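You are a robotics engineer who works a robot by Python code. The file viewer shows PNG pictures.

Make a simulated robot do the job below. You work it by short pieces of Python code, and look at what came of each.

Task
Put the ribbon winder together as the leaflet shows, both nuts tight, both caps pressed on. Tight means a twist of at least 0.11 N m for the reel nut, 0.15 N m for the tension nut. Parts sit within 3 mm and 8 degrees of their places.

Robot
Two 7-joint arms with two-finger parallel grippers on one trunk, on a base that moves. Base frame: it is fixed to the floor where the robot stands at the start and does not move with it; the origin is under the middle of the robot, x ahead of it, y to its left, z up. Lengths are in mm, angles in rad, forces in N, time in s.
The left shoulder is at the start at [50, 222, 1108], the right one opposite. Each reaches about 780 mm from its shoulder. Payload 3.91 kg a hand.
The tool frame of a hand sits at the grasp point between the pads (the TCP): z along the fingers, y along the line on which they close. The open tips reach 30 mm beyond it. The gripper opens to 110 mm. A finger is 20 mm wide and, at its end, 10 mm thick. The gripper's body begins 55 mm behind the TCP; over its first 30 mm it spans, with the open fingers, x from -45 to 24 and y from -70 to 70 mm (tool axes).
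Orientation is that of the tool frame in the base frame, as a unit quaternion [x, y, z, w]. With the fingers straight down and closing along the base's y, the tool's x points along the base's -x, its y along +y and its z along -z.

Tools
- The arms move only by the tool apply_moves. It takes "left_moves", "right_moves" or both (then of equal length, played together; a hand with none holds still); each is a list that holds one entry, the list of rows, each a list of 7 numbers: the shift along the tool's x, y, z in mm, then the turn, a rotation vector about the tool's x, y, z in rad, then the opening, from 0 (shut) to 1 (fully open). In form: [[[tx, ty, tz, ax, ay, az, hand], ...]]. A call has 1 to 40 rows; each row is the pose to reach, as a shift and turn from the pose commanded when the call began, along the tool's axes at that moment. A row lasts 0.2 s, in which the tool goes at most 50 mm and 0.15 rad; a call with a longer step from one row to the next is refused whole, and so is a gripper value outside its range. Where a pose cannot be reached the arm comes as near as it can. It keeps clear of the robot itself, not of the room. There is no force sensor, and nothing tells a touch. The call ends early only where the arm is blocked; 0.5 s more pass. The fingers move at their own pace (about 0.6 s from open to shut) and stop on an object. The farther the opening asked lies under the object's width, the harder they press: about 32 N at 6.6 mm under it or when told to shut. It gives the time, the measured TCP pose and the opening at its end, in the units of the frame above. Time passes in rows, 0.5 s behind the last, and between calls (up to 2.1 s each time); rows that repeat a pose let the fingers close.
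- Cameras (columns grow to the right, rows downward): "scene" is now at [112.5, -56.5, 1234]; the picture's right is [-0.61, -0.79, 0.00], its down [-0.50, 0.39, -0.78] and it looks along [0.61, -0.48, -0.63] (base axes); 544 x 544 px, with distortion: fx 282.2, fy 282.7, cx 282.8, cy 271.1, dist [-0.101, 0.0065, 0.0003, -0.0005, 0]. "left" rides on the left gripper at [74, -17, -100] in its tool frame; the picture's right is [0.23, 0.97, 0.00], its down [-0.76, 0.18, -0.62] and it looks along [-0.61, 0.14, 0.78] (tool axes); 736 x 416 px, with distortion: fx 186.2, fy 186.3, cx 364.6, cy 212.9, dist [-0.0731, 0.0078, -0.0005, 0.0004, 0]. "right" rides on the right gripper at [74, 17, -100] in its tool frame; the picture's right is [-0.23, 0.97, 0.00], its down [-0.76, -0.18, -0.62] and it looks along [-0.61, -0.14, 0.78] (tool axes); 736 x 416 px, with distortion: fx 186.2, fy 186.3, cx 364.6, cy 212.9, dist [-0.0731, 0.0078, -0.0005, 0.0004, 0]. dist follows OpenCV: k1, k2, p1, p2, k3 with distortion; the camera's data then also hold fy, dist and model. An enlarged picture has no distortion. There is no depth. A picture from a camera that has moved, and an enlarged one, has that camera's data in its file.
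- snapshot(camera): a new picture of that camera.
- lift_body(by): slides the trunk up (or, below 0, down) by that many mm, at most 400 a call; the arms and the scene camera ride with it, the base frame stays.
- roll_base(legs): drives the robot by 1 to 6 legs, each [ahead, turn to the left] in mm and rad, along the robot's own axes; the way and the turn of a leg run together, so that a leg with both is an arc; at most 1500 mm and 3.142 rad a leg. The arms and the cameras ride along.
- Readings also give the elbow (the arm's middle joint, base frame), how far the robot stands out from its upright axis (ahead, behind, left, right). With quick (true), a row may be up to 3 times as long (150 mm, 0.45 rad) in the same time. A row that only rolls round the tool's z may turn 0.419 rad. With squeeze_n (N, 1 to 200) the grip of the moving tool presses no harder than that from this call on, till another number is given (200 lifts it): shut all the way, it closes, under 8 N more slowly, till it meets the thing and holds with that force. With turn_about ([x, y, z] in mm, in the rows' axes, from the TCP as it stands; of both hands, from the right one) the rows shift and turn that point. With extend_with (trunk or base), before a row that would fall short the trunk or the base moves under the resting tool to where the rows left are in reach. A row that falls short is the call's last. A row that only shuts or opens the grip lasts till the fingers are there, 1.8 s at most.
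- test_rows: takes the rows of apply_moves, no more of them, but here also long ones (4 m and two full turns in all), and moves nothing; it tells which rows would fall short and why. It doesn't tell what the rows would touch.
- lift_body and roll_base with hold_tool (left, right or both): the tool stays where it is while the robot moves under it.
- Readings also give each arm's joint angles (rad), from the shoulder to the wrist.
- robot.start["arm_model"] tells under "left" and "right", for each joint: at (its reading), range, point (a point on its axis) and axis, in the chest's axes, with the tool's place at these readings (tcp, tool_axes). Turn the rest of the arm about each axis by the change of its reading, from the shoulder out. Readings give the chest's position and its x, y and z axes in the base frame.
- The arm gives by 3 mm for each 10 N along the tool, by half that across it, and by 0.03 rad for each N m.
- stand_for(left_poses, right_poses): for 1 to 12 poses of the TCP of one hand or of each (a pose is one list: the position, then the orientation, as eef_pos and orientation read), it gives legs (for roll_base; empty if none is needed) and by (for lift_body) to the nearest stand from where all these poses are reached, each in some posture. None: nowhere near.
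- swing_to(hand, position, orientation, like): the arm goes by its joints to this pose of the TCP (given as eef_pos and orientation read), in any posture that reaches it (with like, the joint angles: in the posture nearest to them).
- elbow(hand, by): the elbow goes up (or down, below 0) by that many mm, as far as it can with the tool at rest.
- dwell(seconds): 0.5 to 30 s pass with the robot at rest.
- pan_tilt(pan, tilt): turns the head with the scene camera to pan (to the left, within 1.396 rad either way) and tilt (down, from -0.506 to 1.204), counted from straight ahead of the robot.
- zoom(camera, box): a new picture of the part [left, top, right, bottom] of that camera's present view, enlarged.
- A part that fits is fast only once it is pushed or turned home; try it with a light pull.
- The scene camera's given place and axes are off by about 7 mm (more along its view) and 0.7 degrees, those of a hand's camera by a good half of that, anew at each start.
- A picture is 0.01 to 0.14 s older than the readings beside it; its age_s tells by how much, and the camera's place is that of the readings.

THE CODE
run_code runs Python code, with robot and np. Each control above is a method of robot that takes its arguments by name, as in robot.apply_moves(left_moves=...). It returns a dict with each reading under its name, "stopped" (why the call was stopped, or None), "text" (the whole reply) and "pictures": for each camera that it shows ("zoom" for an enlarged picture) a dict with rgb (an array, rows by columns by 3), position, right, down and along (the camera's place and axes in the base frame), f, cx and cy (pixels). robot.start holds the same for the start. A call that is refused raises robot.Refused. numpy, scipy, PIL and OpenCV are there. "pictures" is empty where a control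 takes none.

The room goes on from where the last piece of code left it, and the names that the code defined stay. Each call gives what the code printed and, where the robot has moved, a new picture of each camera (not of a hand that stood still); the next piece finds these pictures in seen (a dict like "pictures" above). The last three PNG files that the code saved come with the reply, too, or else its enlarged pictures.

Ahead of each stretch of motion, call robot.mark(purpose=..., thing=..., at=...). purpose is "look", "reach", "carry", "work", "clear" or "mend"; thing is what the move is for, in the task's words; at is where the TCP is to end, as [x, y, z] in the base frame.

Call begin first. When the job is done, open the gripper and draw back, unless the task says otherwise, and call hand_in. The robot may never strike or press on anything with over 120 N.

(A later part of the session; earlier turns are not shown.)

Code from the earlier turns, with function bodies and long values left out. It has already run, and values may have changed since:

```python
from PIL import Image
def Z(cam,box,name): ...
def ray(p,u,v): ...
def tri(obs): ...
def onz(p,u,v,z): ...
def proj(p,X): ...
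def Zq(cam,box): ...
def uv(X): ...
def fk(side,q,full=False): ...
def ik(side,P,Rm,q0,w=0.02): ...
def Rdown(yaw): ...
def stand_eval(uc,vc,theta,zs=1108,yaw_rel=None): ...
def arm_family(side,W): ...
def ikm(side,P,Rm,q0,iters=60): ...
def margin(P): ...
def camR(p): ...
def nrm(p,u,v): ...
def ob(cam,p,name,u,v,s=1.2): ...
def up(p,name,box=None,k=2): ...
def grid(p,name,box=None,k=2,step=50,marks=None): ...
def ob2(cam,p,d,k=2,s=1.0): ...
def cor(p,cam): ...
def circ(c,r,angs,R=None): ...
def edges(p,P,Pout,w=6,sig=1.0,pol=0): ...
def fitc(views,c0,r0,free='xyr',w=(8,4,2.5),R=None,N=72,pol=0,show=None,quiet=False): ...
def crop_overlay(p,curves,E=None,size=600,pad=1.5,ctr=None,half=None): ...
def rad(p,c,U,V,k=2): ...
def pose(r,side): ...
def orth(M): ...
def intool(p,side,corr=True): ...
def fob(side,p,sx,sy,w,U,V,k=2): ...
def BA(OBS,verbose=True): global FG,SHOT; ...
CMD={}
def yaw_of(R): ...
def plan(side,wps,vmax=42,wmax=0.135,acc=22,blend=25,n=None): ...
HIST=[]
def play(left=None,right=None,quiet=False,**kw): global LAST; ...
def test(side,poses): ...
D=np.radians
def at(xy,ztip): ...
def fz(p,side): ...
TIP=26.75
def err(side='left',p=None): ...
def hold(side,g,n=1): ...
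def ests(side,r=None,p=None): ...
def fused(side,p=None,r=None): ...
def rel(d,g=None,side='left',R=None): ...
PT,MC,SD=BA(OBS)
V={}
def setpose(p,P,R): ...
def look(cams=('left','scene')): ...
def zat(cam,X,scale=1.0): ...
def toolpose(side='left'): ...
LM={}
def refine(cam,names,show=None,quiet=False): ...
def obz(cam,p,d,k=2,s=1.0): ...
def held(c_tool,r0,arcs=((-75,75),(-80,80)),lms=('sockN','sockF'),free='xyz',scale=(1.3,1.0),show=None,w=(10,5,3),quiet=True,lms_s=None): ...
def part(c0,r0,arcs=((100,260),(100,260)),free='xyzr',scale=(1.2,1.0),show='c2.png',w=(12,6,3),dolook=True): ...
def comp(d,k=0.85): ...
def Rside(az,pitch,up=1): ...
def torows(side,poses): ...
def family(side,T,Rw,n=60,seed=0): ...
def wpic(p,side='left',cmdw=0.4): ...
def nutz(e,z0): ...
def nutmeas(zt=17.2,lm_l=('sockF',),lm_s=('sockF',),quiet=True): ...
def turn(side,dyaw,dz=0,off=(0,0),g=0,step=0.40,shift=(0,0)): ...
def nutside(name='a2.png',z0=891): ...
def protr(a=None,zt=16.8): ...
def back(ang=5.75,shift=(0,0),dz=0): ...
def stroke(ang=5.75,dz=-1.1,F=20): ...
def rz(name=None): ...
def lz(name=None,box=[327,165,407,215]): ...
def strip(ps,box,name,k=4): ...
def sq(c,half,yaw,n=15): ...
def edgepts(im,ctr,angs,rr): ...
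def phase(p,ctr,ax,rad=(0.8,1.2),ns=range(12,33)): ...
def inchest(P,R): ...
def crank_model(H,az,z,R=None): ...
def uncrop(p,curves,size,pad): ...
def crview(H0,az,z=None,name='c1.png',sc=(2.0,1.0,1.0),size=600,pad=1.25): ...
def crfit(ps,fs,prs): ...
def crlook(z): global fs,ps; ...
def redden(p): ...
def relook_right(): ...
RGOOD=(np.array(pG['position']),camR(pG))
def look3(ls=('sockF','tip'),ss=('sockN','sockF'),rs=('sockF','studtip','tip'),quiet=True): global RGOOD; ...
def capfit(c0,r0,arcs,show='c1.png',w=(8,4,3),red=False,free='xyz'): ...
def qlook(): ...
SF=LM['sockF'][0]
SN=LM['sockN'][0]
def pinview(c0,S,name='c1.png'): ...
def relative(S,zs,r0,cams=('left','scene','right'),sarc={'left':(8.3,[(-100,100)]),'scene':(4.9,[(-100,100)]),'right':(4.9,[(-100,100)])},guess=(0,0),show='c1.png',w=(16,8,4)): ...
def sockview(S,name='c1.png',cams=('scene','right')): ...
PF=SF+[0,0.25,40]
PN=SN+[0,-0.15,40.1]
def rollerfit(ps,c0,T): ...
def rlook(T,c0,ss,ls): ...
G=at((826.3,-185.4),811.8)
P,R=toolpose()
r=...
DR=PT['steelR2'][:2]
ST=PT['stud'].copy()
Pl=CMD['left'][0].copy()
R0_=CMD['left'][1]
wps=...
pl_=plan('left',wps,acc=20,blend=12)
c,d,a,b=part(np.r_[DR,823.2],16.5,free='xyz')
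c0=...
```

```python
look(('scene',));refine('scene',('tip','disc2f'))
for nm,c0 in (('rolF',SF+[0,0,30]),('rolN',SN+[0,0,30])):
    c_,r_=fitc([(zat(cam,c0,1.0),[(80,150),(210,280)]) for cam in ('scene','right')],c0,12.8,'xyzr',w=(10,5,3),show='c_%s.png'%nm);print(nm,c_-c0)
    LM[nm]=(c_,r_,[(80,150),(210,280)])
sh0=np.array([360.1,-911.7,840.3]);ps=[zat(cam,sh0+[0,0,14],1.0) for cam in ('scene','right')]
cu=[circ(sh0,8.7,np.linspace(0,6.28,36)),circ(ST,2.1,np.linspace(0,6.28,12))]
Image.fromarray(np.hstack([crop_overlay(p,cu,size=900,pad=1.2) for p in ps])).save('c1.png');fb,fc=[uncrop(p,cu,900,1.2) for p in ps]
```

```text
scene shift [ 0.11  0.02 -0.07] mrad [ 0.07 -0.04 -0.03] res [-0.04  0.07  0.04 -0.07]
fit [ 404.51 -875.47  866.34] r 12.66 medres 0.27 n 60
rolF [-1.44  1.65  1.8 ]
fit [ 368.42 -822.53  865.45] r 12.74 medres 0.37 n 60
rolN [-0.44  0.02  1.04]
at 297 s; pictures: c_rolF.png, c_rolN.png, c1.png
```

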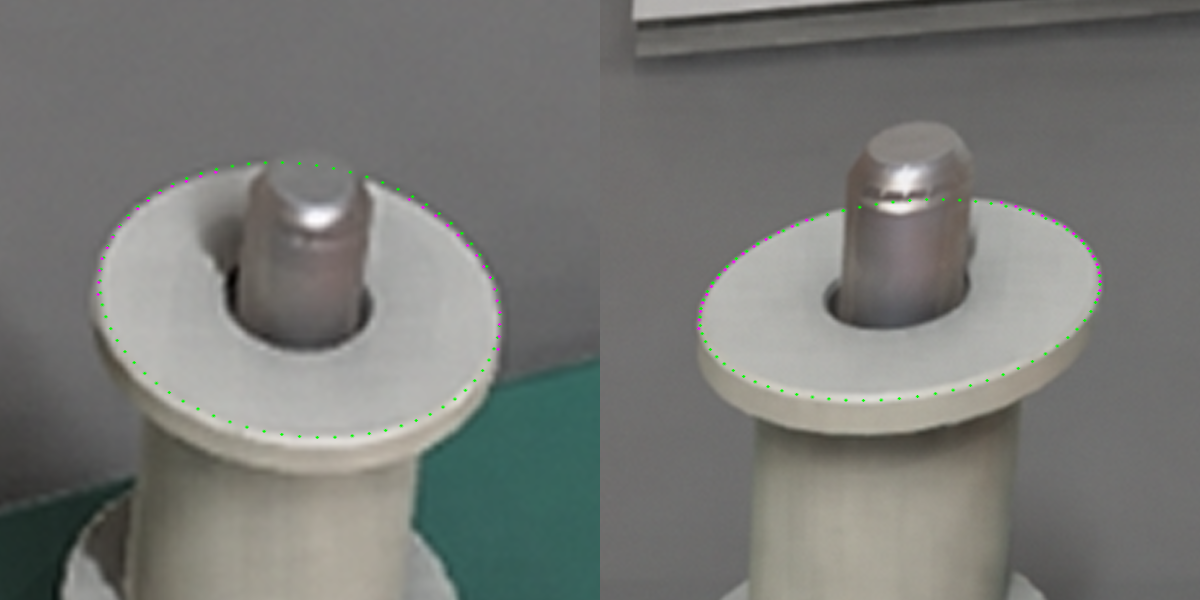

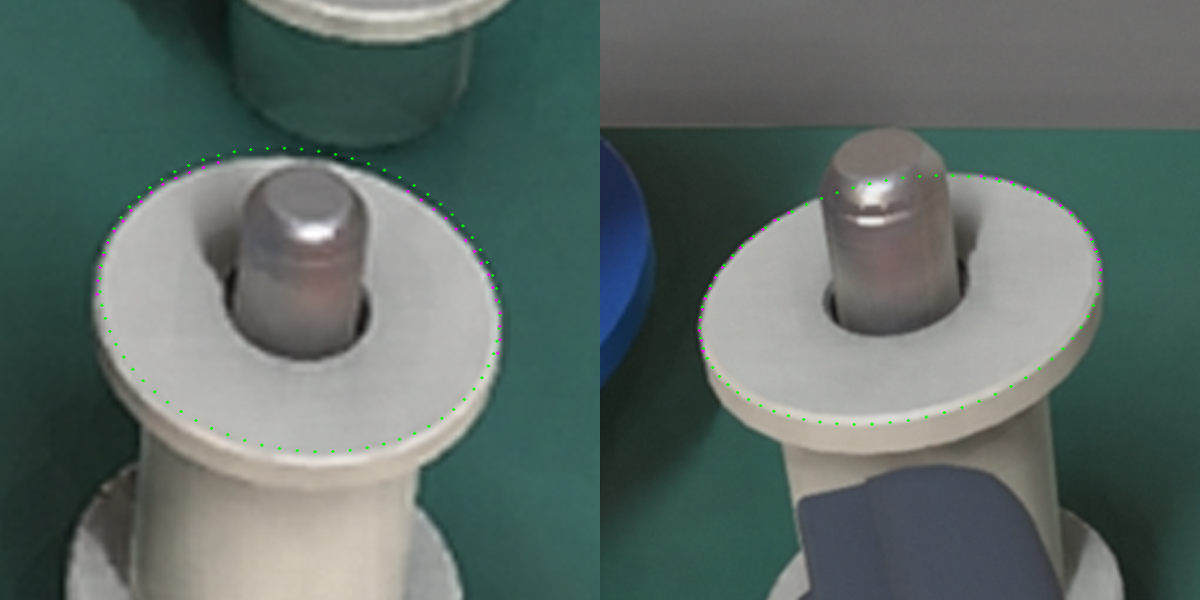

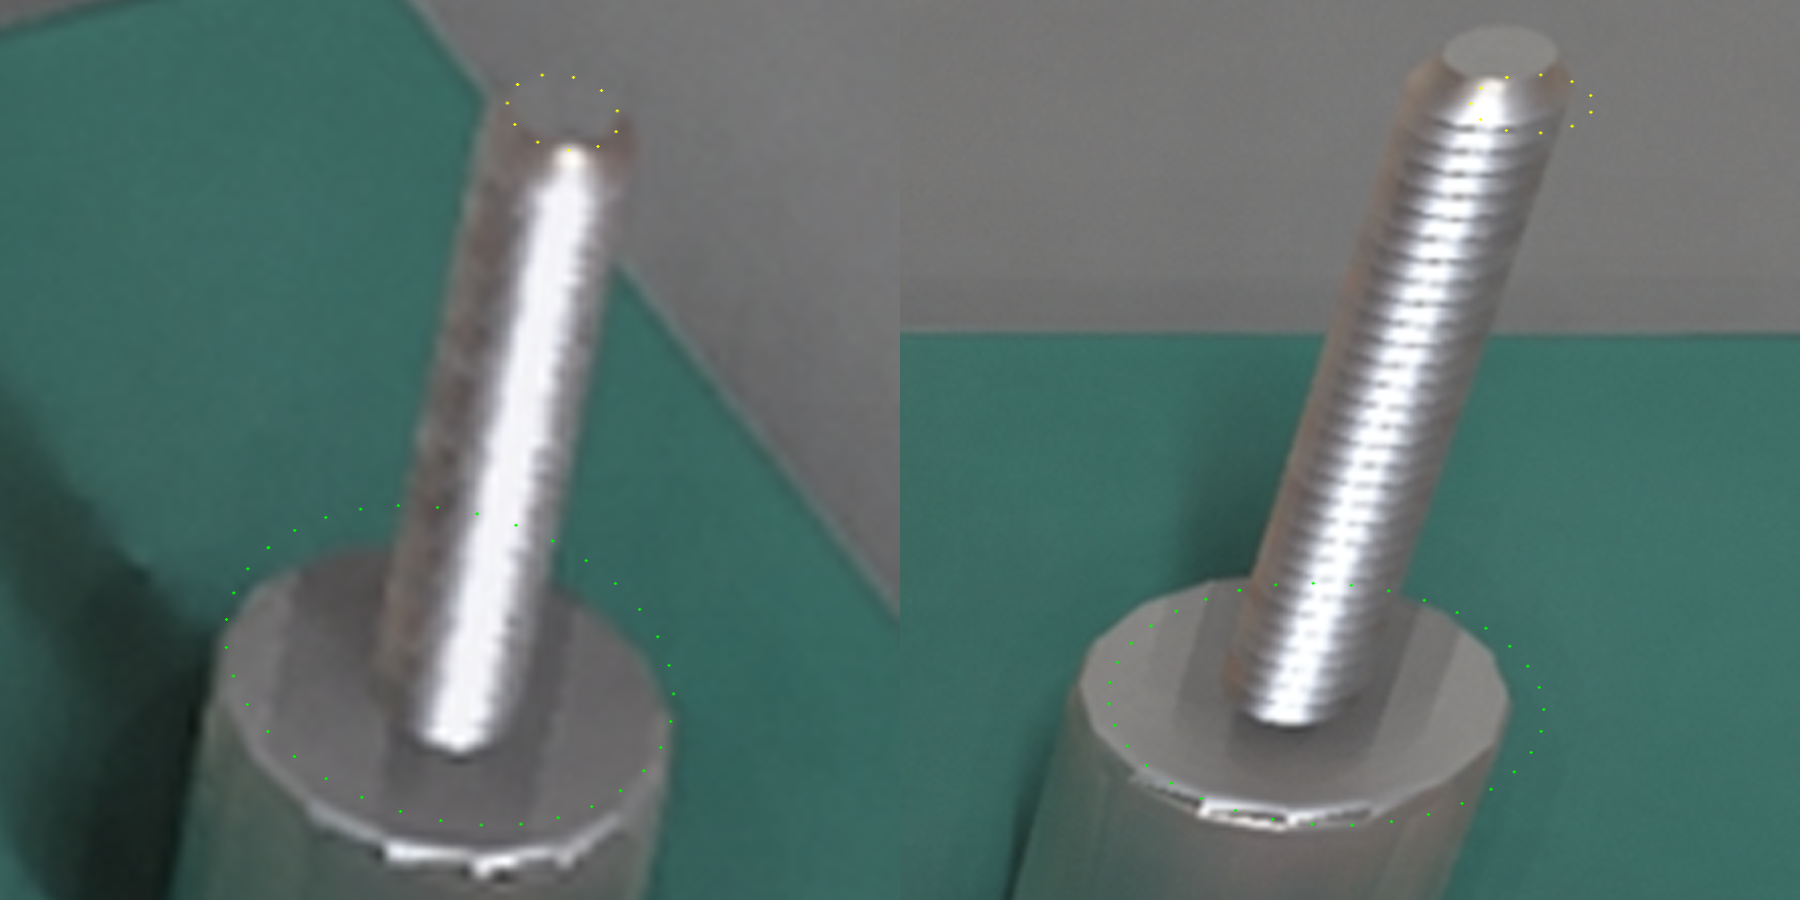

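```python
look(('right',))
LM['studtipR']=(ST,2.1,[(-180,180)])
refine('right',('tip',));
def anchor_right():
    global RGOOD
    refine('right',('studtip','tip'),show='c3.png');RGOOD=(V['right']['position'].copy(),camR(V['right']))
anchor_right()
for nm,c0 in (('rolF',SF+[0,0,30]),('rolN',SN+[0,0,30])):
    c_,r_=fitc([(zat(cam,c0,1.0),[(80,150),(210,280)]) for cam in ('scene','right')],c0,12.75,'xyz',w=(10,5,3));print(nm,c_-c0)
    LM[nm]=(c_,r_,[(80,150),(210,280)])
sh0=np.array([360.1,-911.7,838.3]);ps=[zat(cam,sh0+[0,0,14],1.0) for cam in ('scene','right')]
cu=[circ(sh0,8.7,np.linspace(0,6.28,36)),circ(ST,2.1,np.linspace(0,6.28,12))]
Image.fromarray(np.hstack([crop_overlay(p,cu,size=900,pad=1.2) for p in ps])).save('c1.png')
```

```text
right shift [ 0.09 -0.13  0.16] mrad [0.07 0.02 0.02] res [ 0. -0.]
right shift [ 0.42  0.04 -0.17] mrad [-0.05  0.04 -0.15] res [-0.01 -0.01  0.01  0.01]
fit [ 405.55 -876.86  864.16] r 12.75 medres 0.22 n 60
rolF [-0.39  0.27 -0.38]
fit [ 368.5  -822.62  864.31] r 12.75 medres 0.28 n 60
rolN [-0.36 -0.07 -0.09]
at 297 s; pictures: c3.png, c1.png
```

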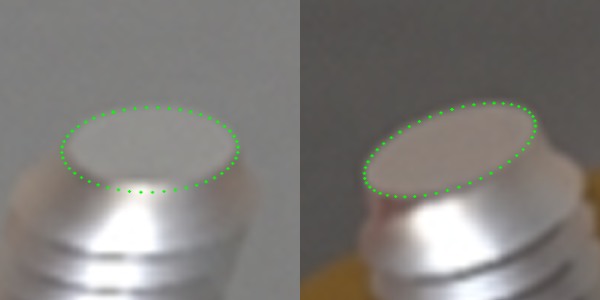

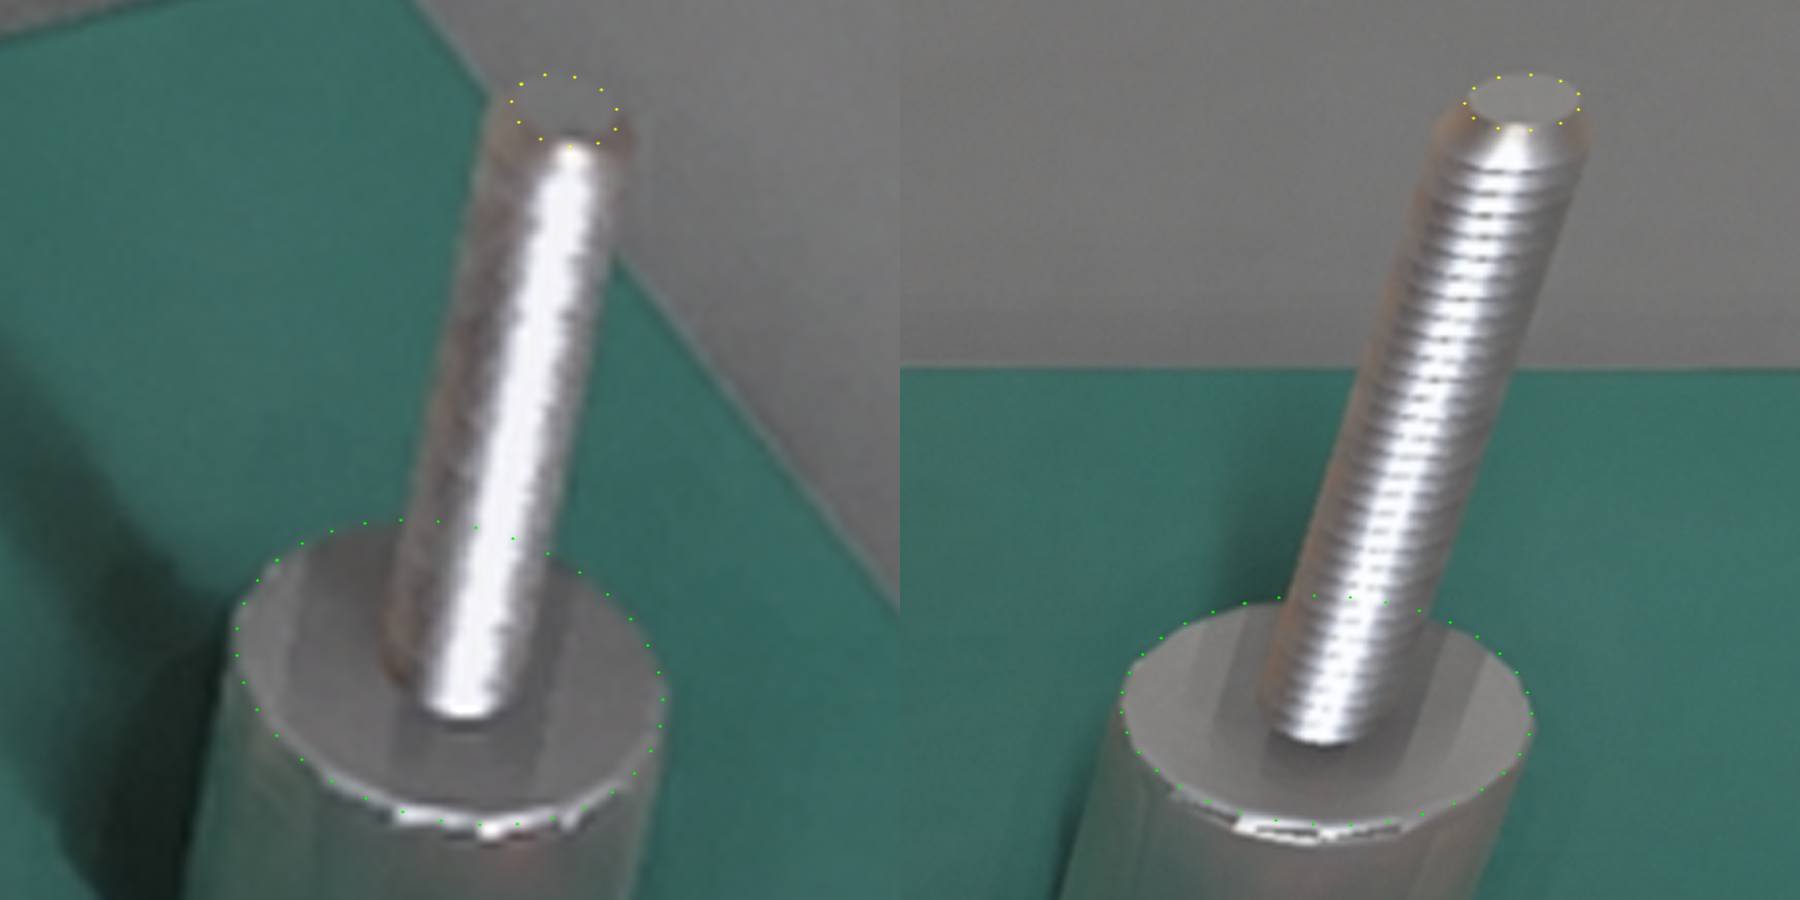

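```python
G=at((728.8,-513.0),816.3)
play(plan('left',[(G,CMD['left'][1],.38)],vmax=12))
play(hold('left',0.0),squeeze_n=20)
YS=D(-62)
robot.mark(purpose='carry',thing='first steel disc',at=at(ST[:2],835).tolist())
wps=[(G+[0,0,35],Rdown(D(15)),0),(at((570,-730),905),Rdown(D(-20)),0),(at((440,-880),905),Rdown(D(-50)),0),(at(ST[:2]+[6,2],895),Rdown(YS),0),(at(ST[:2],872),Rdown(YS),0)]
pl_=plan('left',wps,acc=16,blend=16);print(len(pl_),[np.round(p[0]-[0,0,TIP]).tolist() for p in pl_[-8:]]);test('left',pl_)
play(pl_)
LM['studsh']=(sh0,8.6,[(-110,110)])
def dlook(ctool,r0,rh,th,ss=('tip','rolN'),ls=('rolF','studsh'),red=False,arcs=([(-60,60),(130,230)],[(130,230)],[(-60,20)])):
    look(('left','scene'));relook_right();refine('scene',ss);refine('left',ls);refine('right',('rolN','tip'))
    P,R=toolpose();c0=P+R@np.array(ctool,float)
    ps=[zat(c,c0,s) for c,s in (('left',1.2),('scene',1.0),('right',1.0))]
    q=[redden(p) if red else p for p in ps]
    c,r=fitc([(q[0],[(130,230)]),(q[1],[(130,230)])],c0,r0,'xyz',w=(14,6,3),quiet=True)
    ch,r=fitc([(ps[0],[(-100,100)]),(ps[1],[(-100,100)])],c,rh,'xyz',w=(5,3),quiet=True)
    cu=[circ(c,r0,np.linspace(0,6.28,60)),circ(ch,rh,np.linspace(0,6.28,20)),circ(ST,2.1,np.linspace(0,6.28,12))]
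    Image.fromarray(np.hstack([crop_overlay(p,cu,size=600,pad=1.15) for p in ps])).save('c1.png')
    print('rim-stud',c-ST,'hole-stud',ch-ST,'in tool',R.T@(c-P),'tool err',P-CMD['left'][0]);return c,ch,ps
c,ch,ps=dlook((0,0,20.5),16.5,3.4,3)
```

```text
left t 297.7 rows 2 pos [ 729.7 -512.6  842.9] err [ 0.9   0.4  -0.15] rot err [-0.004, -0.0005, -0.0009] w 41.7 q [1.105, 1.408, -1.29, 1.466, 1.518, -1.381, -1.815] elbow [574.7, -272.2, 1087.8] chest [79.9, -448.8, 1114.0]
left t 298.5 rows 1 pos [ 729.8 -512.6  842.9] err [ 1.    0.4  -0.15] rot err [-0.006, -0.0008, -0.0009] w 33.0 q [1.105, 1.408, -1.29, 1.466, 1.518, -1.381, -1.813] elbow [573.9, -269.7, 1089.7] chest [79.9, -448.8, 1114.0]
18 [[520.0, -787.0, 905.0], [494.0, -817.0, 905.0], [468.0, -847.0, 905.0], [442.0, -876.0, 905.0], [407.0, -893.0, 900.0], [372.0, -907.0, 895.0], [362.0, -911.0, 879.0], [360.0, -912.0, 872.0]]
18 every row is in reach
left t 302.4 rows 18 pos [ 359.3 -911.5  899.8] err [-0.66  0.16  1.05] rot err [0.0021, 0.0034, 0.0026] w 0.0 q [1.449, 0.007, -1.422, 0.911, 1.388, -1.611, -2.314] elbow [436.0, -630.7, 1084.2] chest [79.8, -449.1, 1115.2]
scene shift [ 0.22  0.01 -0.14] mrad [ 0.02 -0.17  0.08] res [ 0.03  0.   -0.03 -0.  ]
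left shift [ 0.37 -0.62 -1.31] mrad [ 0.58  0.12 -0.65] res [ 0.05  0.16 -0.06 -0.22]
right shift [0.07 0.09 0.1 ] mrad [-0.02 -0.02 -0.14] res [ 0.01 -0.02 -0.01  0.02]
rim-stud [ 0.25 -1.93  9.3 ] hole-stud [-0.08 -1.58  9.09] in tool [ 0.87 -0.31 18.73] tool err [-0.38 -1.33 -0.55]
at 302 s; pictures: scene, left, c1.png
```

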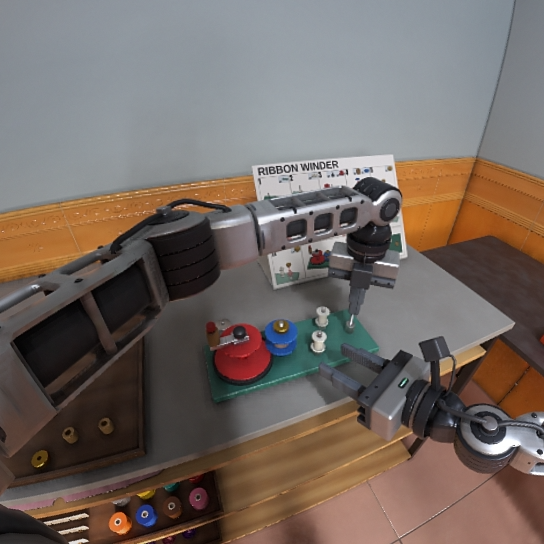

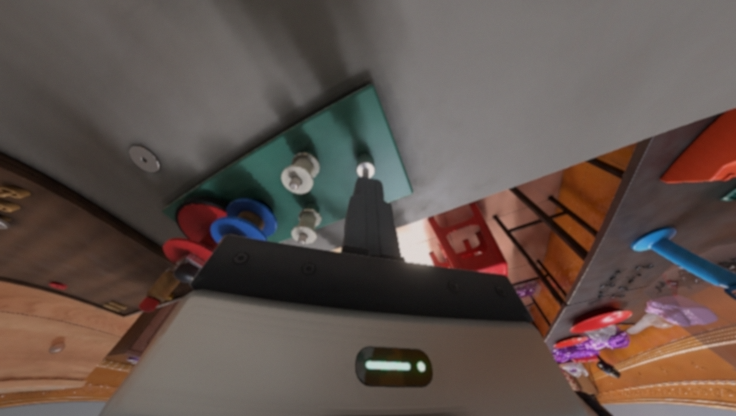

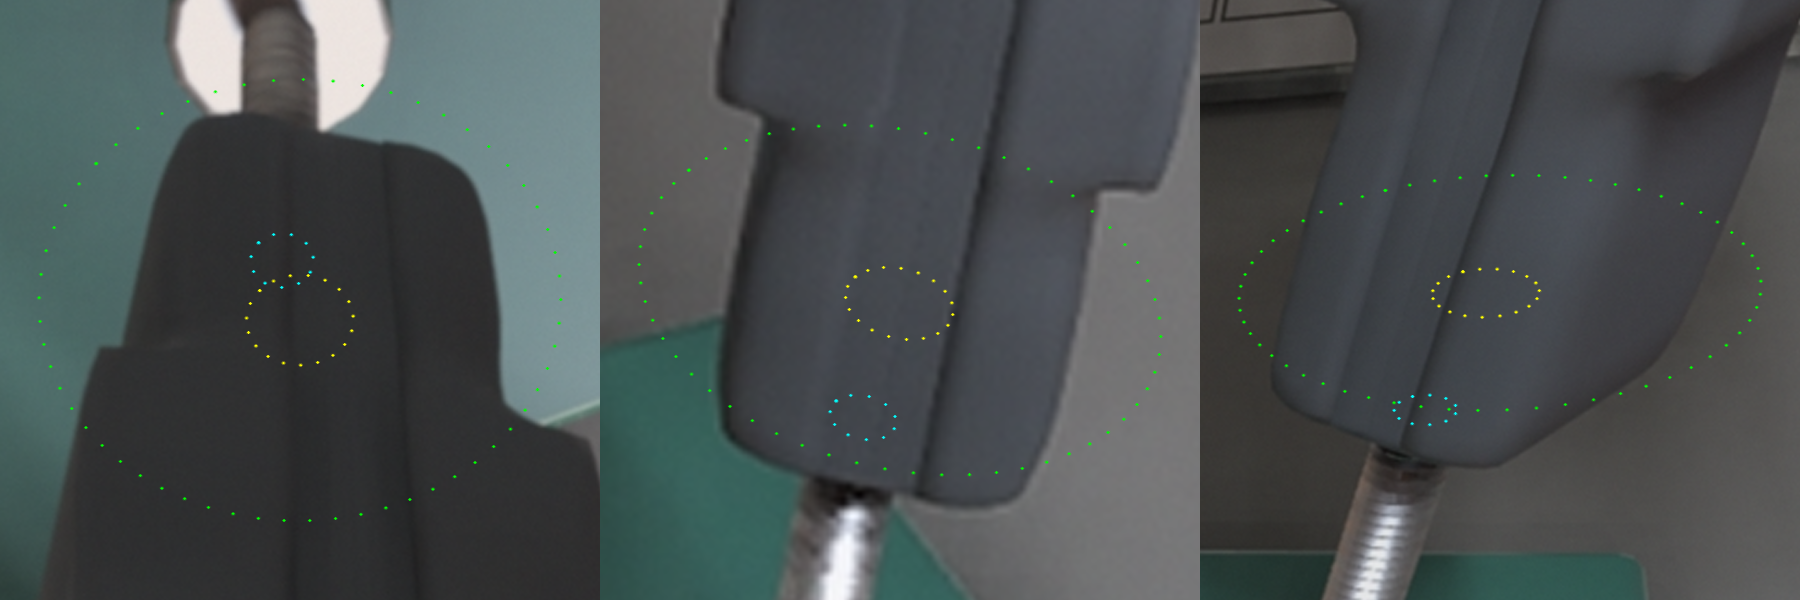

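```python
import inspect
look(('left','scene','right'))
up(V['left'],'a.png',k=2)
up(V['scene'],'b.png',k=2)
up(V['right'],'c.png',k=2)
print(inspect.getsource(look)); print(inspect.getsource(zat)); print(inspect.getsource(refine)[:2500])
print(onz(V['left'],144,158,811))
```

```text
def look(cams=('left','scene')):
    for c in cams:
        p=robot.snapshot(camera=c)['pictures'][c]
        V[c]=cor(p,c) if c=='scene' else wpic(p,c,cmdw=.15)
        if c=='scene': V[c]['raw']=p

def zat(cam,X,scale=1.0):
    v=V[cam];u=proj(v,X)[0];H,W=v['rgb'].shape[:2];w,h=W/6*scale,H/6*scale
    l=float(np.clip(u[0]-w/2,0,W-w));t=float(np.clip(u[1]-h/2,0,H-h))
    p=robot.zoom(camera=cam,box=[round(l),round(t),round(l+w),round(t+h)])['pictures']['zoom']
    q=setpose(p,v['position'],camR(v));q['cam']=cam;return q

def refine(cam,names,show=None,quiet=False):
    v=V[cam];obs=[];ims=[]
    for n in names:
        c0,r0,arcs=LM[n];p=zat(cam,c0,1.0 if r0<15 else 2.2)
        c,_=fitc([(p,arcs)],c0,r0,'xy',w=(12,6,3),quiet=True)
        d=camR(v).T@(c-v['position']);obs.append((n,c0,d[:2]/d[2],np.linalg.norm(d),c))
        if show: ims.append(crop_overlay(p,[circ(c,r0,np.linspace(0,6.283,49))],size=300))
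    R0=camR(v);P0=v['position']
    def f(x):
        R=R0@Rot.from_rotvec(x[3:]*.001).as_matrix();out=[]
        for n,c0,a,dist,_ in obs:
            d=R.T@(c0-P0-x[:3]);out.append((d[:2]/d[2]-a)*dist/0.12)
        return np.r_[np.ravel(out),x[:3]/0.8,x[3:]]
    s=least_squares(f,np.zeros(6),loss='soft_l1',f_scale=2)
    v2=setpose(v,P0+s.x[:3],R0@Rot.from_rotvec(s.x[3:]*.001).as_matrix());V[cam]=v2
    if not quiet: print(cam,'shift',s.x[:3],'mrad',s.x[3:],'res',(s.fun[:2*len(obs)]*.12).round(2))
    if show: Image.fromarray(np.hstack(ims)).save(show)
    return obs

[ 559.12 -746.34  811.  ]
at 302 s; pictures: a.png, b.png, c.png
```

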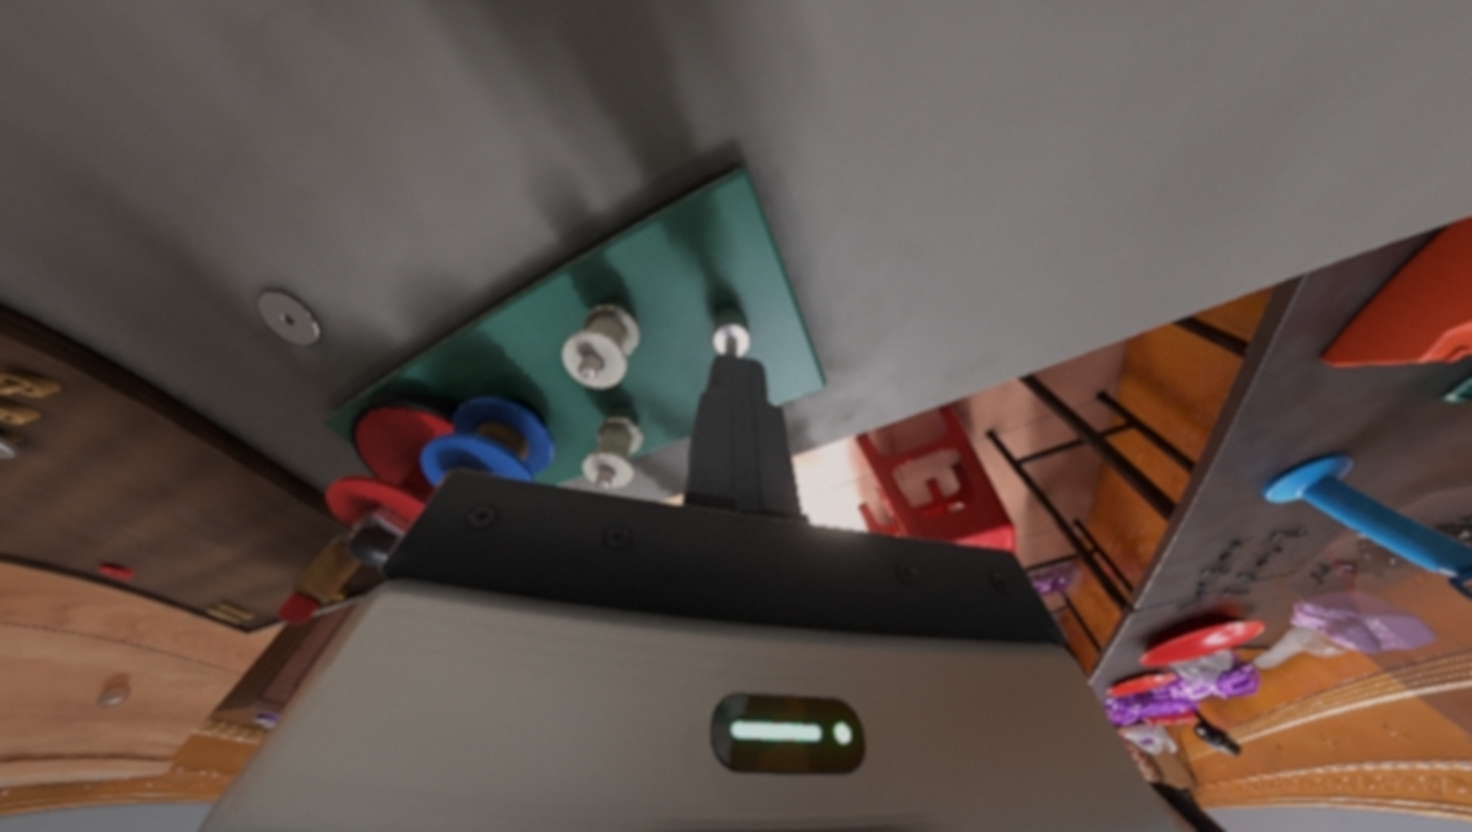

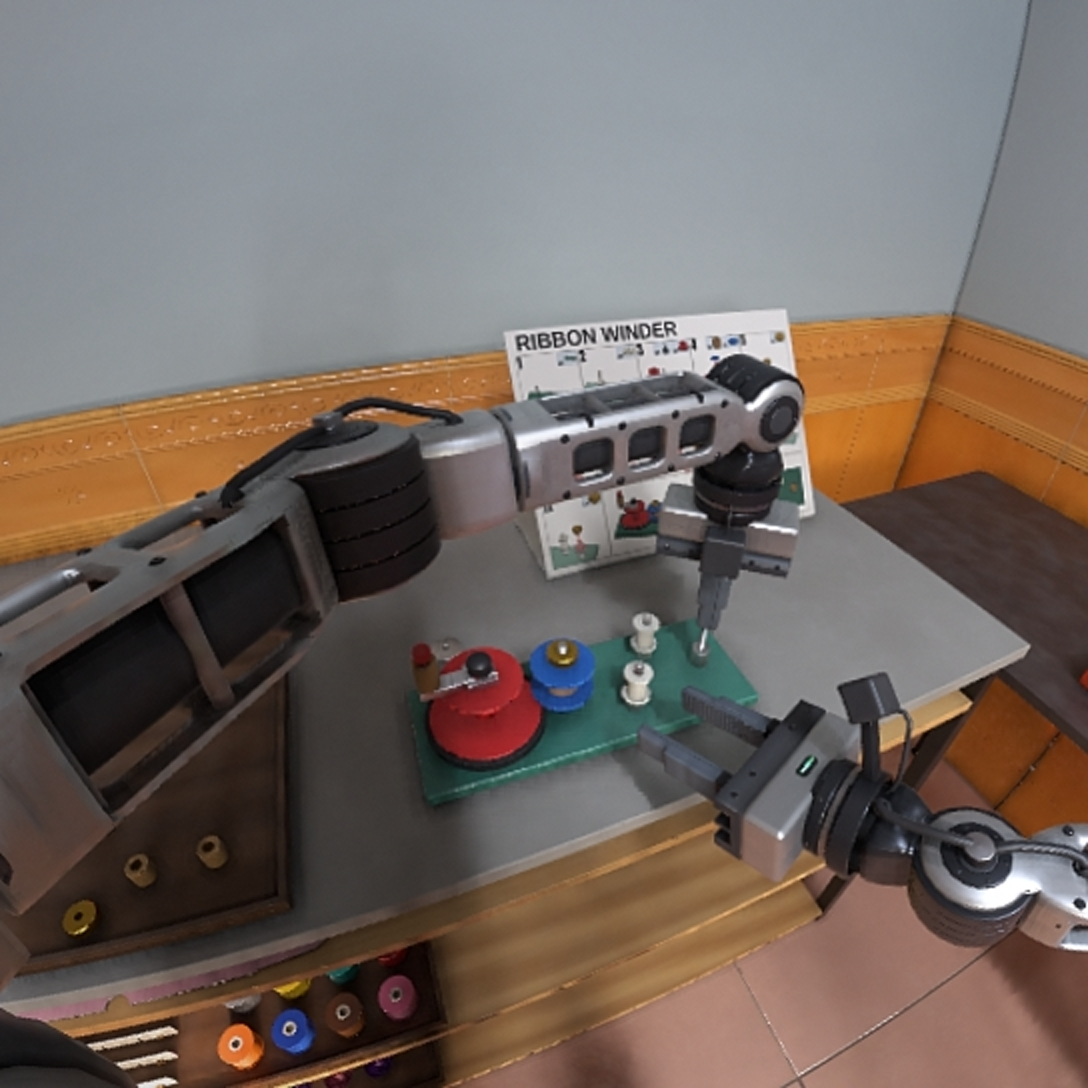

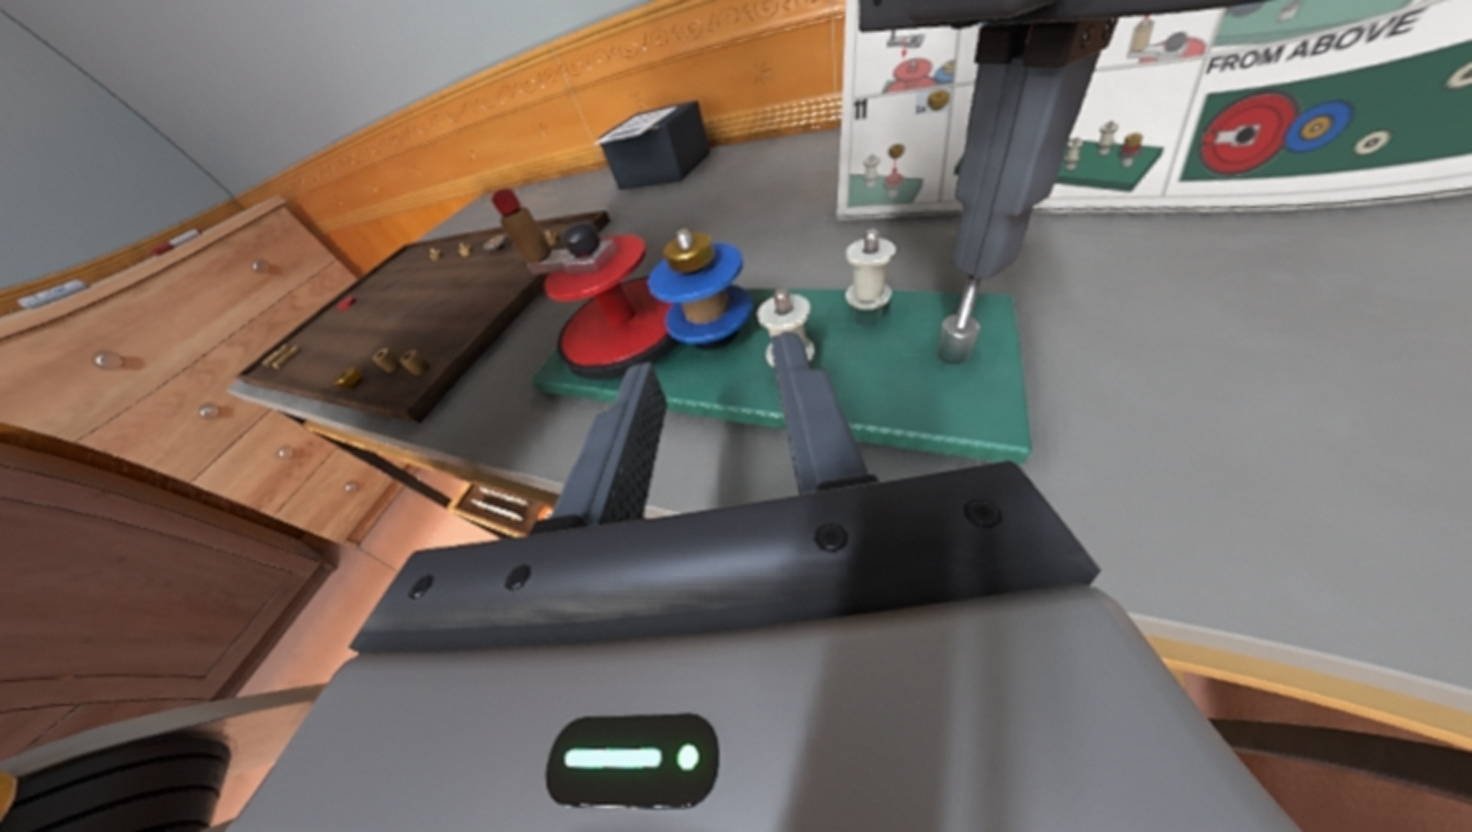

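```python
refine('left',('rolF','studsh'));refine('scene',('tip','rolN'))
c0=np.array([559.1,-746.3,811.])
a=zat('left',c0,0.6);b=zat('scene',c0,0.6)
Image.fromarray(a['rgb']).save('a.png');Image.fromarray(b['rgb']).save('b.png')
print(a['rgb'].shape,b['rgb'].shape,proj(a,c0),proj(b,c0))
```

```text
left shift [ 0.37 -0.6  -1.34] mrad [ 0.59  0.12 -0.66] res [ 0.06  0.16 -0.06 -0.23]
scene shift [ 0.22  0.01 -0.13] mrad [ 0.03 -0.17  0.05] res [ 0.03  0.01 -0.03 -0.01]
(416, 736, 3) (544, 544, 3) [[380.56 214.9 ]] [[275.75 269.24]]
at 302 s; pictures: a.png, b.png
```

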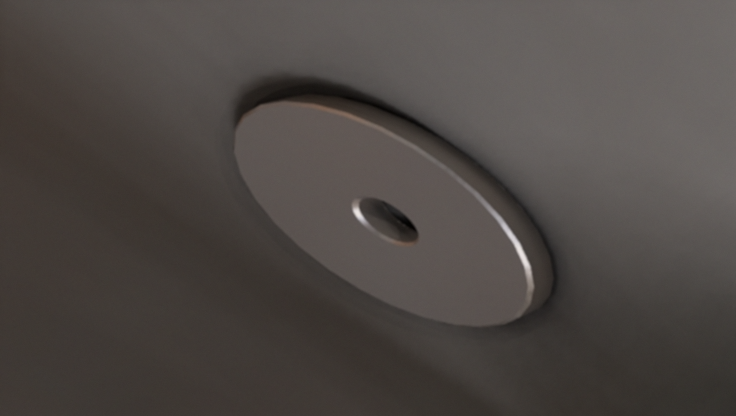

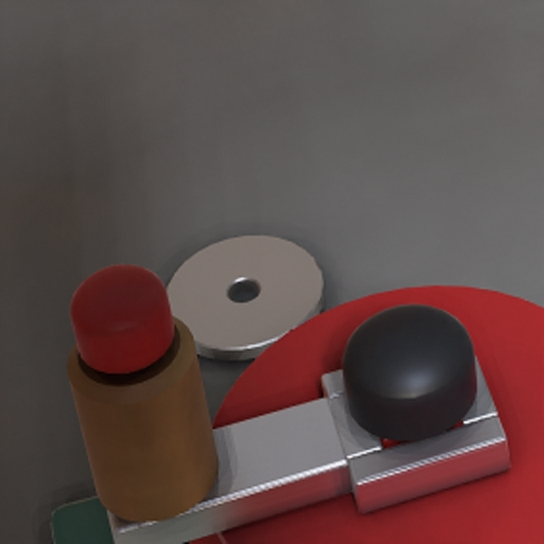

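```python
X=tri([(a,385,219.5),(b,243.5,290)]) if True else None
print(X)
```

```text
(array([ 562.64, -739.9 ,  806.21]), [0.26, 0.26])
at 302 s; pictures: none, as the robot has not moved
```

```python
c,r=fitc([(a,[(110,250)]),(b,[(100,220)])],X[0],16.5,'xyzr',w=(6,3),show='c1.png')
c,r=fitc([(a,[(110,250)]),(b,[(100,220)])],X[0],16.5,'xyz',w=(6,3))
ch,rh=fitc([(a,[(-100,100)]),(b,[(-100,100)])],X[0],3.3,'xyzr',w=(5,3),show='c2.png')
print(V['left']['position'],V['scene']['position'])
```

```text
fit [ 562.08 -740.11  806.51] r 16.42 medres 0.31 n 54
fit [ 562.09 -740.08  806.42] r 16.5 medres 0.32 n 54
fit [ 562.33 -739.81  805.93] r 3.35 medres 0.55 n 80
[ 412.8  -970.86  999.4 ] [ 166.09 -541.14 1245.97]
at 302 s; pictures: c1.png, c2.png
```

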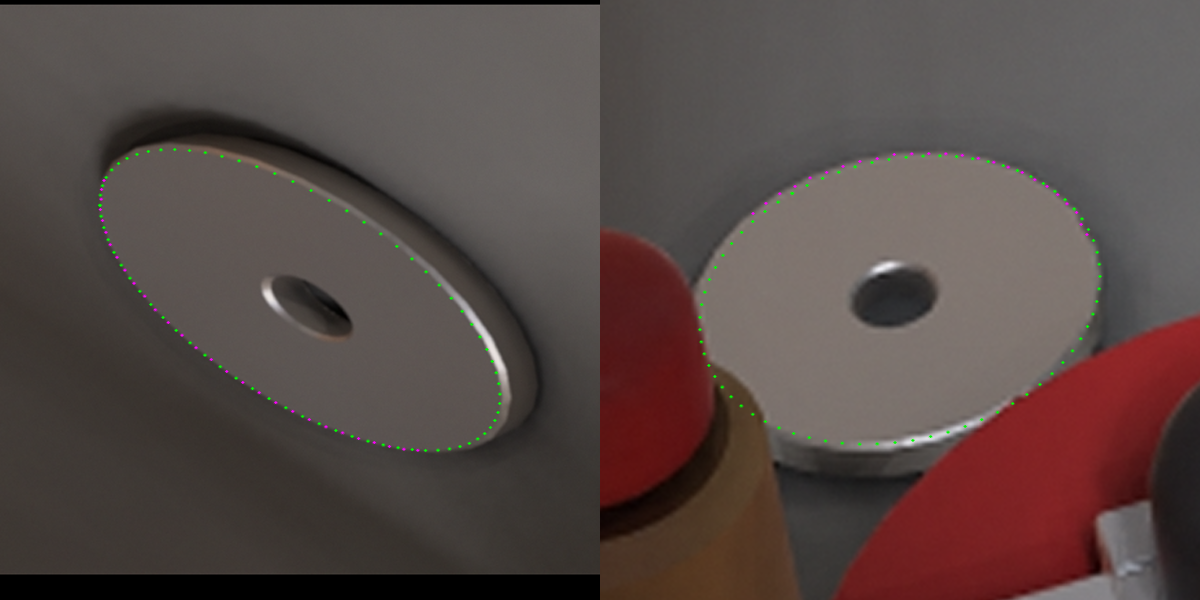

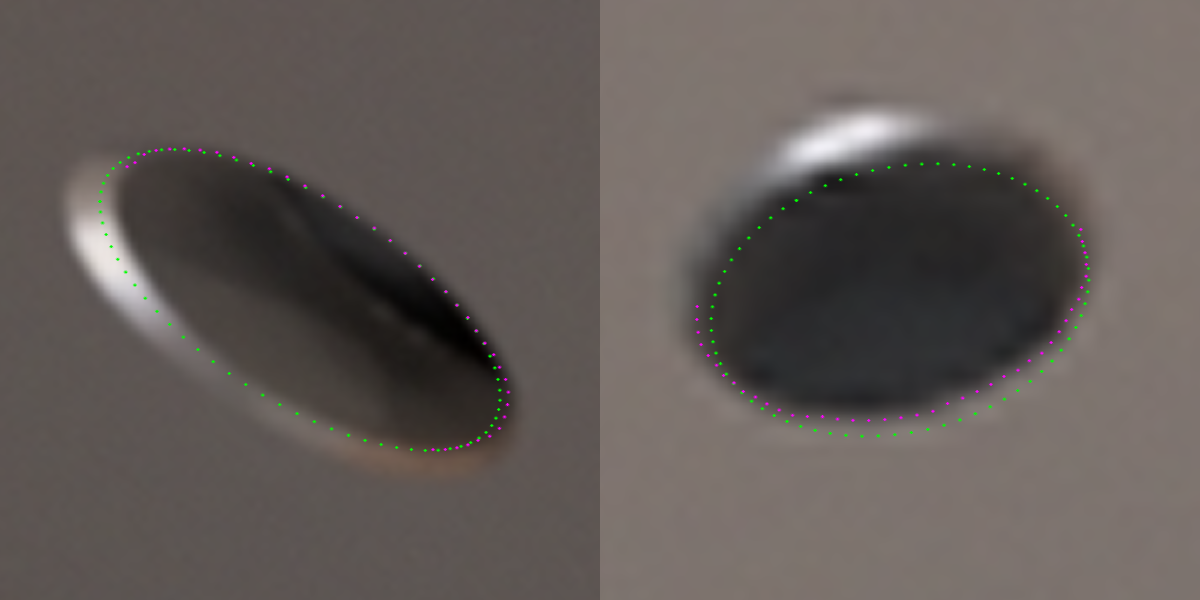

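```python
for i,(s,P,R,r) in enumerate(HIST):
    if s=='left' and (i>len(HIST)-42):
        print(i,r['t'],P.round(1),round(np.degrees(np.arctan2(R[1,0],R[0,0]))),'w',r['left_width'],'err',(pose(r,'left')[0]-P).round(1))
print(HIST[-2][3]['text'])
```

```text
126 234.8 [ 465.5 -669.2  947. ] 0 w 22.2 err [-0.5  0.4  1.3]
127 237.2 [ 489.7 -475.1  900.8] 13 w 22.2 err [-0.7 -1.   1.6]
128 238.1 [ 490.1 -473.9  874.2] 13 w 19.5 err [-0.6 -1.2  0.5]
129 238.7 [ 490.1 -473.9  874.2] 13 w 6.6 err [-0.6 -1.3  0.6]
130 242.5 [ 405.9 -877.1  903.8] -54 w 6.6 err [ 1.3 -2.9  0.8]
131 243.4 [ 405.5 -875.3  899.4] -54 w 6.6 err [ 0.7 -2.1  1.4]
132 244.2 [ 404.7 -873.5  893. ] -54 w 6.6 err [-0.1  0.7  6.9]
133 245.5 [ 405.  -874.5  896.8] -54 w 6.6 err [ 0.1 -2.8  1.9]
134 246.3 [ 404.9 -874.8  892.2] -54 w 6.6 err [ 0.  -1.2  0.9]
135 247.3 [ 404.9 -874.8  879.8] -54 w 6.6 err [-0.1 -2.1  4. ]
136 247.9 [ 404.9 -874.8  874.8] -54 w 6.6 err [-0.3 -2.1  8.9]
137 248.9 [ 404.9 -874.8  886.2] -54 w 6.6 err [ 0.  -1.1  1.9]
138 249.7 [ 404.9 -874.8  872.8] -54 w 6.6 err [-1.1 -0.8 10.5]
139 250.6 [ 404.9 -874.8  881.2] -54 w 17.7 err [ 0.8 -0.2 -0. ]
140 254.3 [ 510.3 -424.   900.8] 20 w 21.6 err [-1.5 -1.1 -1.2]
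141 255.2 [ 511.3 -423.6  874.6] 20 w 18.6 err [-2.5 -0.2 -0.2]
142 255.8 [ 511.3 -423.6  874.6] 20 w 6.2 err [-2.4 -0.3 -0. ]
143 259.8 [ 368.3 -821.8  902.8] -54 w 6.2 err [-0.  -0.2 -0.5]
144 260.7 [ 368.3 -821.2  894.8] -54 w 6.2 err [-0.1 -2.1  0.8]
145 261.7 [ 368.3 -820.9  880.8] -54 w 6.2 err [-0.  -1.2  2.2]
146 262.3 [ 368.3 -820.9  873.8] -54 w 6.2 err [-0.1 -1.1  9.1]
147 263.2 [ 368.3 -820.9  881.8] -54 w 17.7 err [ 1.  -0.9  0.4]
148 267.7 [ 671.6 -314.6  876.8] 20 w 37.6 err [-1.2 -0.7  1. ]
149 268.8 [ 672.4 -314.   838. ] 20 w 35.7 err [-0.8  0.1 -0.5]
150 269.5 [ 672.4 -314.   838. ] 20 w 23.9 err [-0.8  0.  -0.4]
151 274.0 [ 405.9 -876.9  906.8] -54 w 23.7 err [ 2.9 -0.2  0.4]
152 274.7 [ 403.9 -876.4  904. ] -54 w 23.7 err [ 2.2 -0.2 -0.2]
153 275.5 [ 403.7 -876.3  896. ] -54 w 23.7 err [0.8 0.7 0.1]
154 276.7 [ 403.7 -876.3  862.6] -54 w 23.7 err [-0.   0.3  1.5]
155 277.3 [ 403.7 -876.3  862. ] -54 w 33.6 err [ 2.8 -1.4  0.6]
156 282.5 [ 821.6 -184.6  876.8] 35 w 36.3 err [-1.   0.1 -1.9]
157 283.9 [ 826.3 -185.4  838.6] 35 w 35.3 err [ 1.3 -1.6 -0.1]
158 284.9 [ 826.3 -185.4  838.6] 35 w 24.9 err [ 1.3 -1.2 -0.1]
159 290.2 [ 368.9 -822.7  906.8] -54 w 24.9 err [-0.9 -0.9 -0.9]
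160 291.0 [ 369.1 -821.9  895.8] -54 w 24.9 err [ 0.3 -0.5 -1. ]
161 292.3 [ 369.1 -821.9  861. ] -54 w 24.9 err [-1.1 -0.6  1.2]
162 292.8 [ 369.1 -821.9  861. ] -54 w 30.7 err [-1.1 -1.2  0.8]
163 296.7 [ 727.9 -513.4  860.8] 15 w 43.8 err [-1.6 -0.3  2.5]
164 297.7 [ 728.8 -513.   843. ] 15 w 41.7 err [ 0.9  0.4 -0.1]
165 298.5 [ 728.8 -513.   843. ] 15 w 33.0 err [ 1.   0.4 -0.1]
166 302.4 [ 360.  -911.7  898.8] -62 w 0.0 err [-0.7  0.2  1. ]
t: 298.5
left_eef_pos: [729.8, -512.6, 842.9]
left_orientation: [0.991, 0.13, 0.0, 0.003]
left_width: 33.0
left_joint angles: [1.105, 1.408, -1.29, 1.466, 1.518, -1.381, -1.813]
left_elbow: [573.9, -269.7, 1089.7]
right_eef_pos: [285.7, -790.8, 884.8]
right_orientation: [0.783, -0.002, 0.622, 0.0]
right_width: 43.8
right_joint angles: [1.185, 0.824, -1.857, 2.135, -0.693, -0.419, -1.309]
right_elbow: [-152.0, -887.0, 1026.6]
left joints allow a turn about the tool's z of: [1.047, -4.712]
trunk travel left (down, up): [-355.0, 127.0]
robot x, y, heading: [83.2, -445.5, -1.01]
stands out: [457.0, 293.0, 619.0, 493.0]
chest position: [79.9, -448.8, 1114.0]
chest axes: [[0.5284, -0.849, 0.0], [0.849, 0.5284, 0.0], [0.0, 0.0, 1.0]]
head pan, tilt: [0.248, 0.62]
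at 302 s; pictures: none, as the robot has not moved
```

```python
look(('right','left','scene'));relook_right();refine('right',('rolN','tip'))
p=zat('right',ST+[0,0,5],0.6);Image.fromarray(p['rgb']).save('a.png')
print(proj(p,ST),proj(p,ST+[0,0,5]))
p=zat('scene',np.array([317,-770,878.]),0.6);Image.fromarray(p['rgb']).save('b.png')
v=V['right'];p=robot.zoom(camera='right',box=[290,170,350,230])['pictures']['zoom'];Image.fromarray(p['rgb']).save('c.png')
```

```text
right shift [0.07 0.09 0.1 ] mrad [-0.02 -0.02 -0.14] res [ 0.01 -0.02 -0.01  0.02]
[[337.55 263.14]] [[353.12 215.82]]
at 302 s; pictures: a.png, b.png, c.png
```

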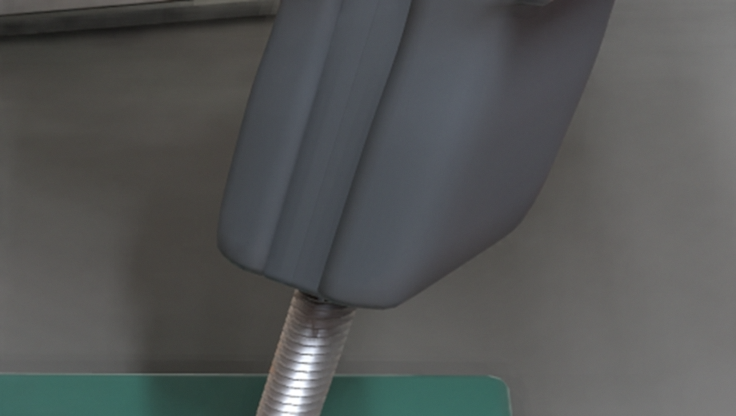

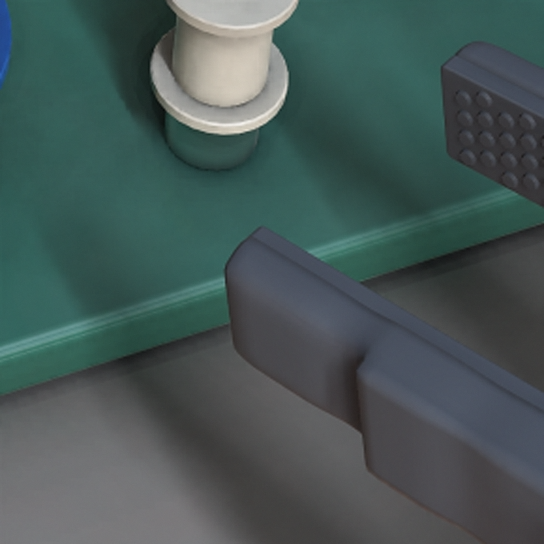

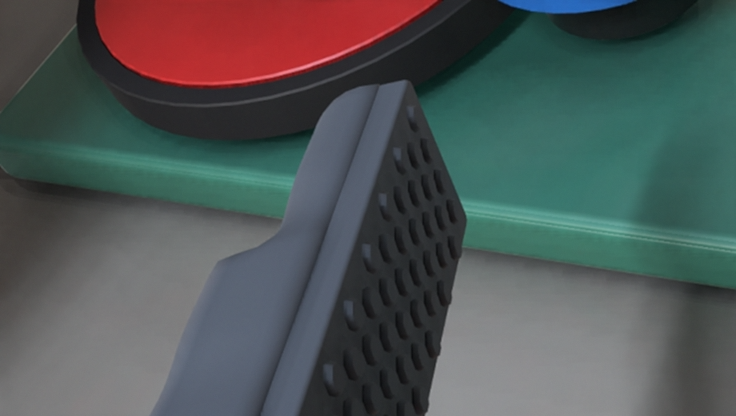

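```python
DT=np.array([562.1,-740.1,806.3]);Rt=Rdown(np.radians(-25))
wps=[(at((362,-910),900),Rdown(np.radians(-60)),0.1),(at((505,-790),900),Rdown(np.radians(-32)),0.38),(at(DT[:2],840),Rt,0.38),(at(DT[:2],814),Rt,0.38)]
ps=plan('left',wps,blend=18)
print(len(ps));print(test('left',ps))
for p in ps: print((p[0]-[0,0,TIP]).round(0),end=' ')
```

```text
10
10 every row is in reach
{'stopped': None, 'text': 'every row is in reach', 'every row is in reach': '', 'pictures': {}}
[ 361. -911.  883.] [ 374. -900.  900.] [ 406. -873.  900.] [ 438. -846.  900.] [ 470. -820.  900.] [ 501. -793.  898.] [ 527. -771.  877.] [ 552. -749.  851.] [ 562. -740.  825.] [ 562. -740.  814.]
at 302 s; pictures: scene
```

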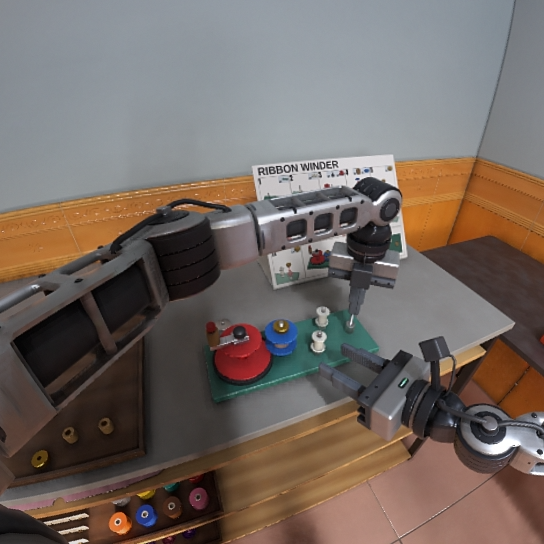

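```python
robot.mark(purpose="mend",thing="fallen steel disc",at=at(DT[:2],803.3).round(1).tolist())
r=play(ps)
look(('left','scene'));refine('scene',('tip','rolN'))
c,d,a,b=part(DT,16.5,arcs=((110,250),(110,220)),free='xyz',dolook=False,w=(14,6,3))
```

```text
left t 304.8 rows 10 pos [ 561.9 -740.4  844.3] err [-0.2  -0.3   3.55] rot err [0.0035, -0.0028, -0.0012] w 41.0 q [1.243, 0.78, -1.349, 1.471, 1.34, -1.539, -1.895] elbow [572.7, -452.8, 1049.7] chest [79.7, -449.5, 1115.7]
scene shift [-0.01  0.2   0.08] mrad [-0.08 -0.05  0.14] res [-0.02 -0.03  0.01  0.03]
fit [ 562.5  -739.48  806.73] r 16.5 medres 0.23 n 52
  tool-cmd [-0.23 -0.56  2.44] in tool [ 0.03 -1.2  36.46]
at 305 s; pictures: scene, left, c2.png
```

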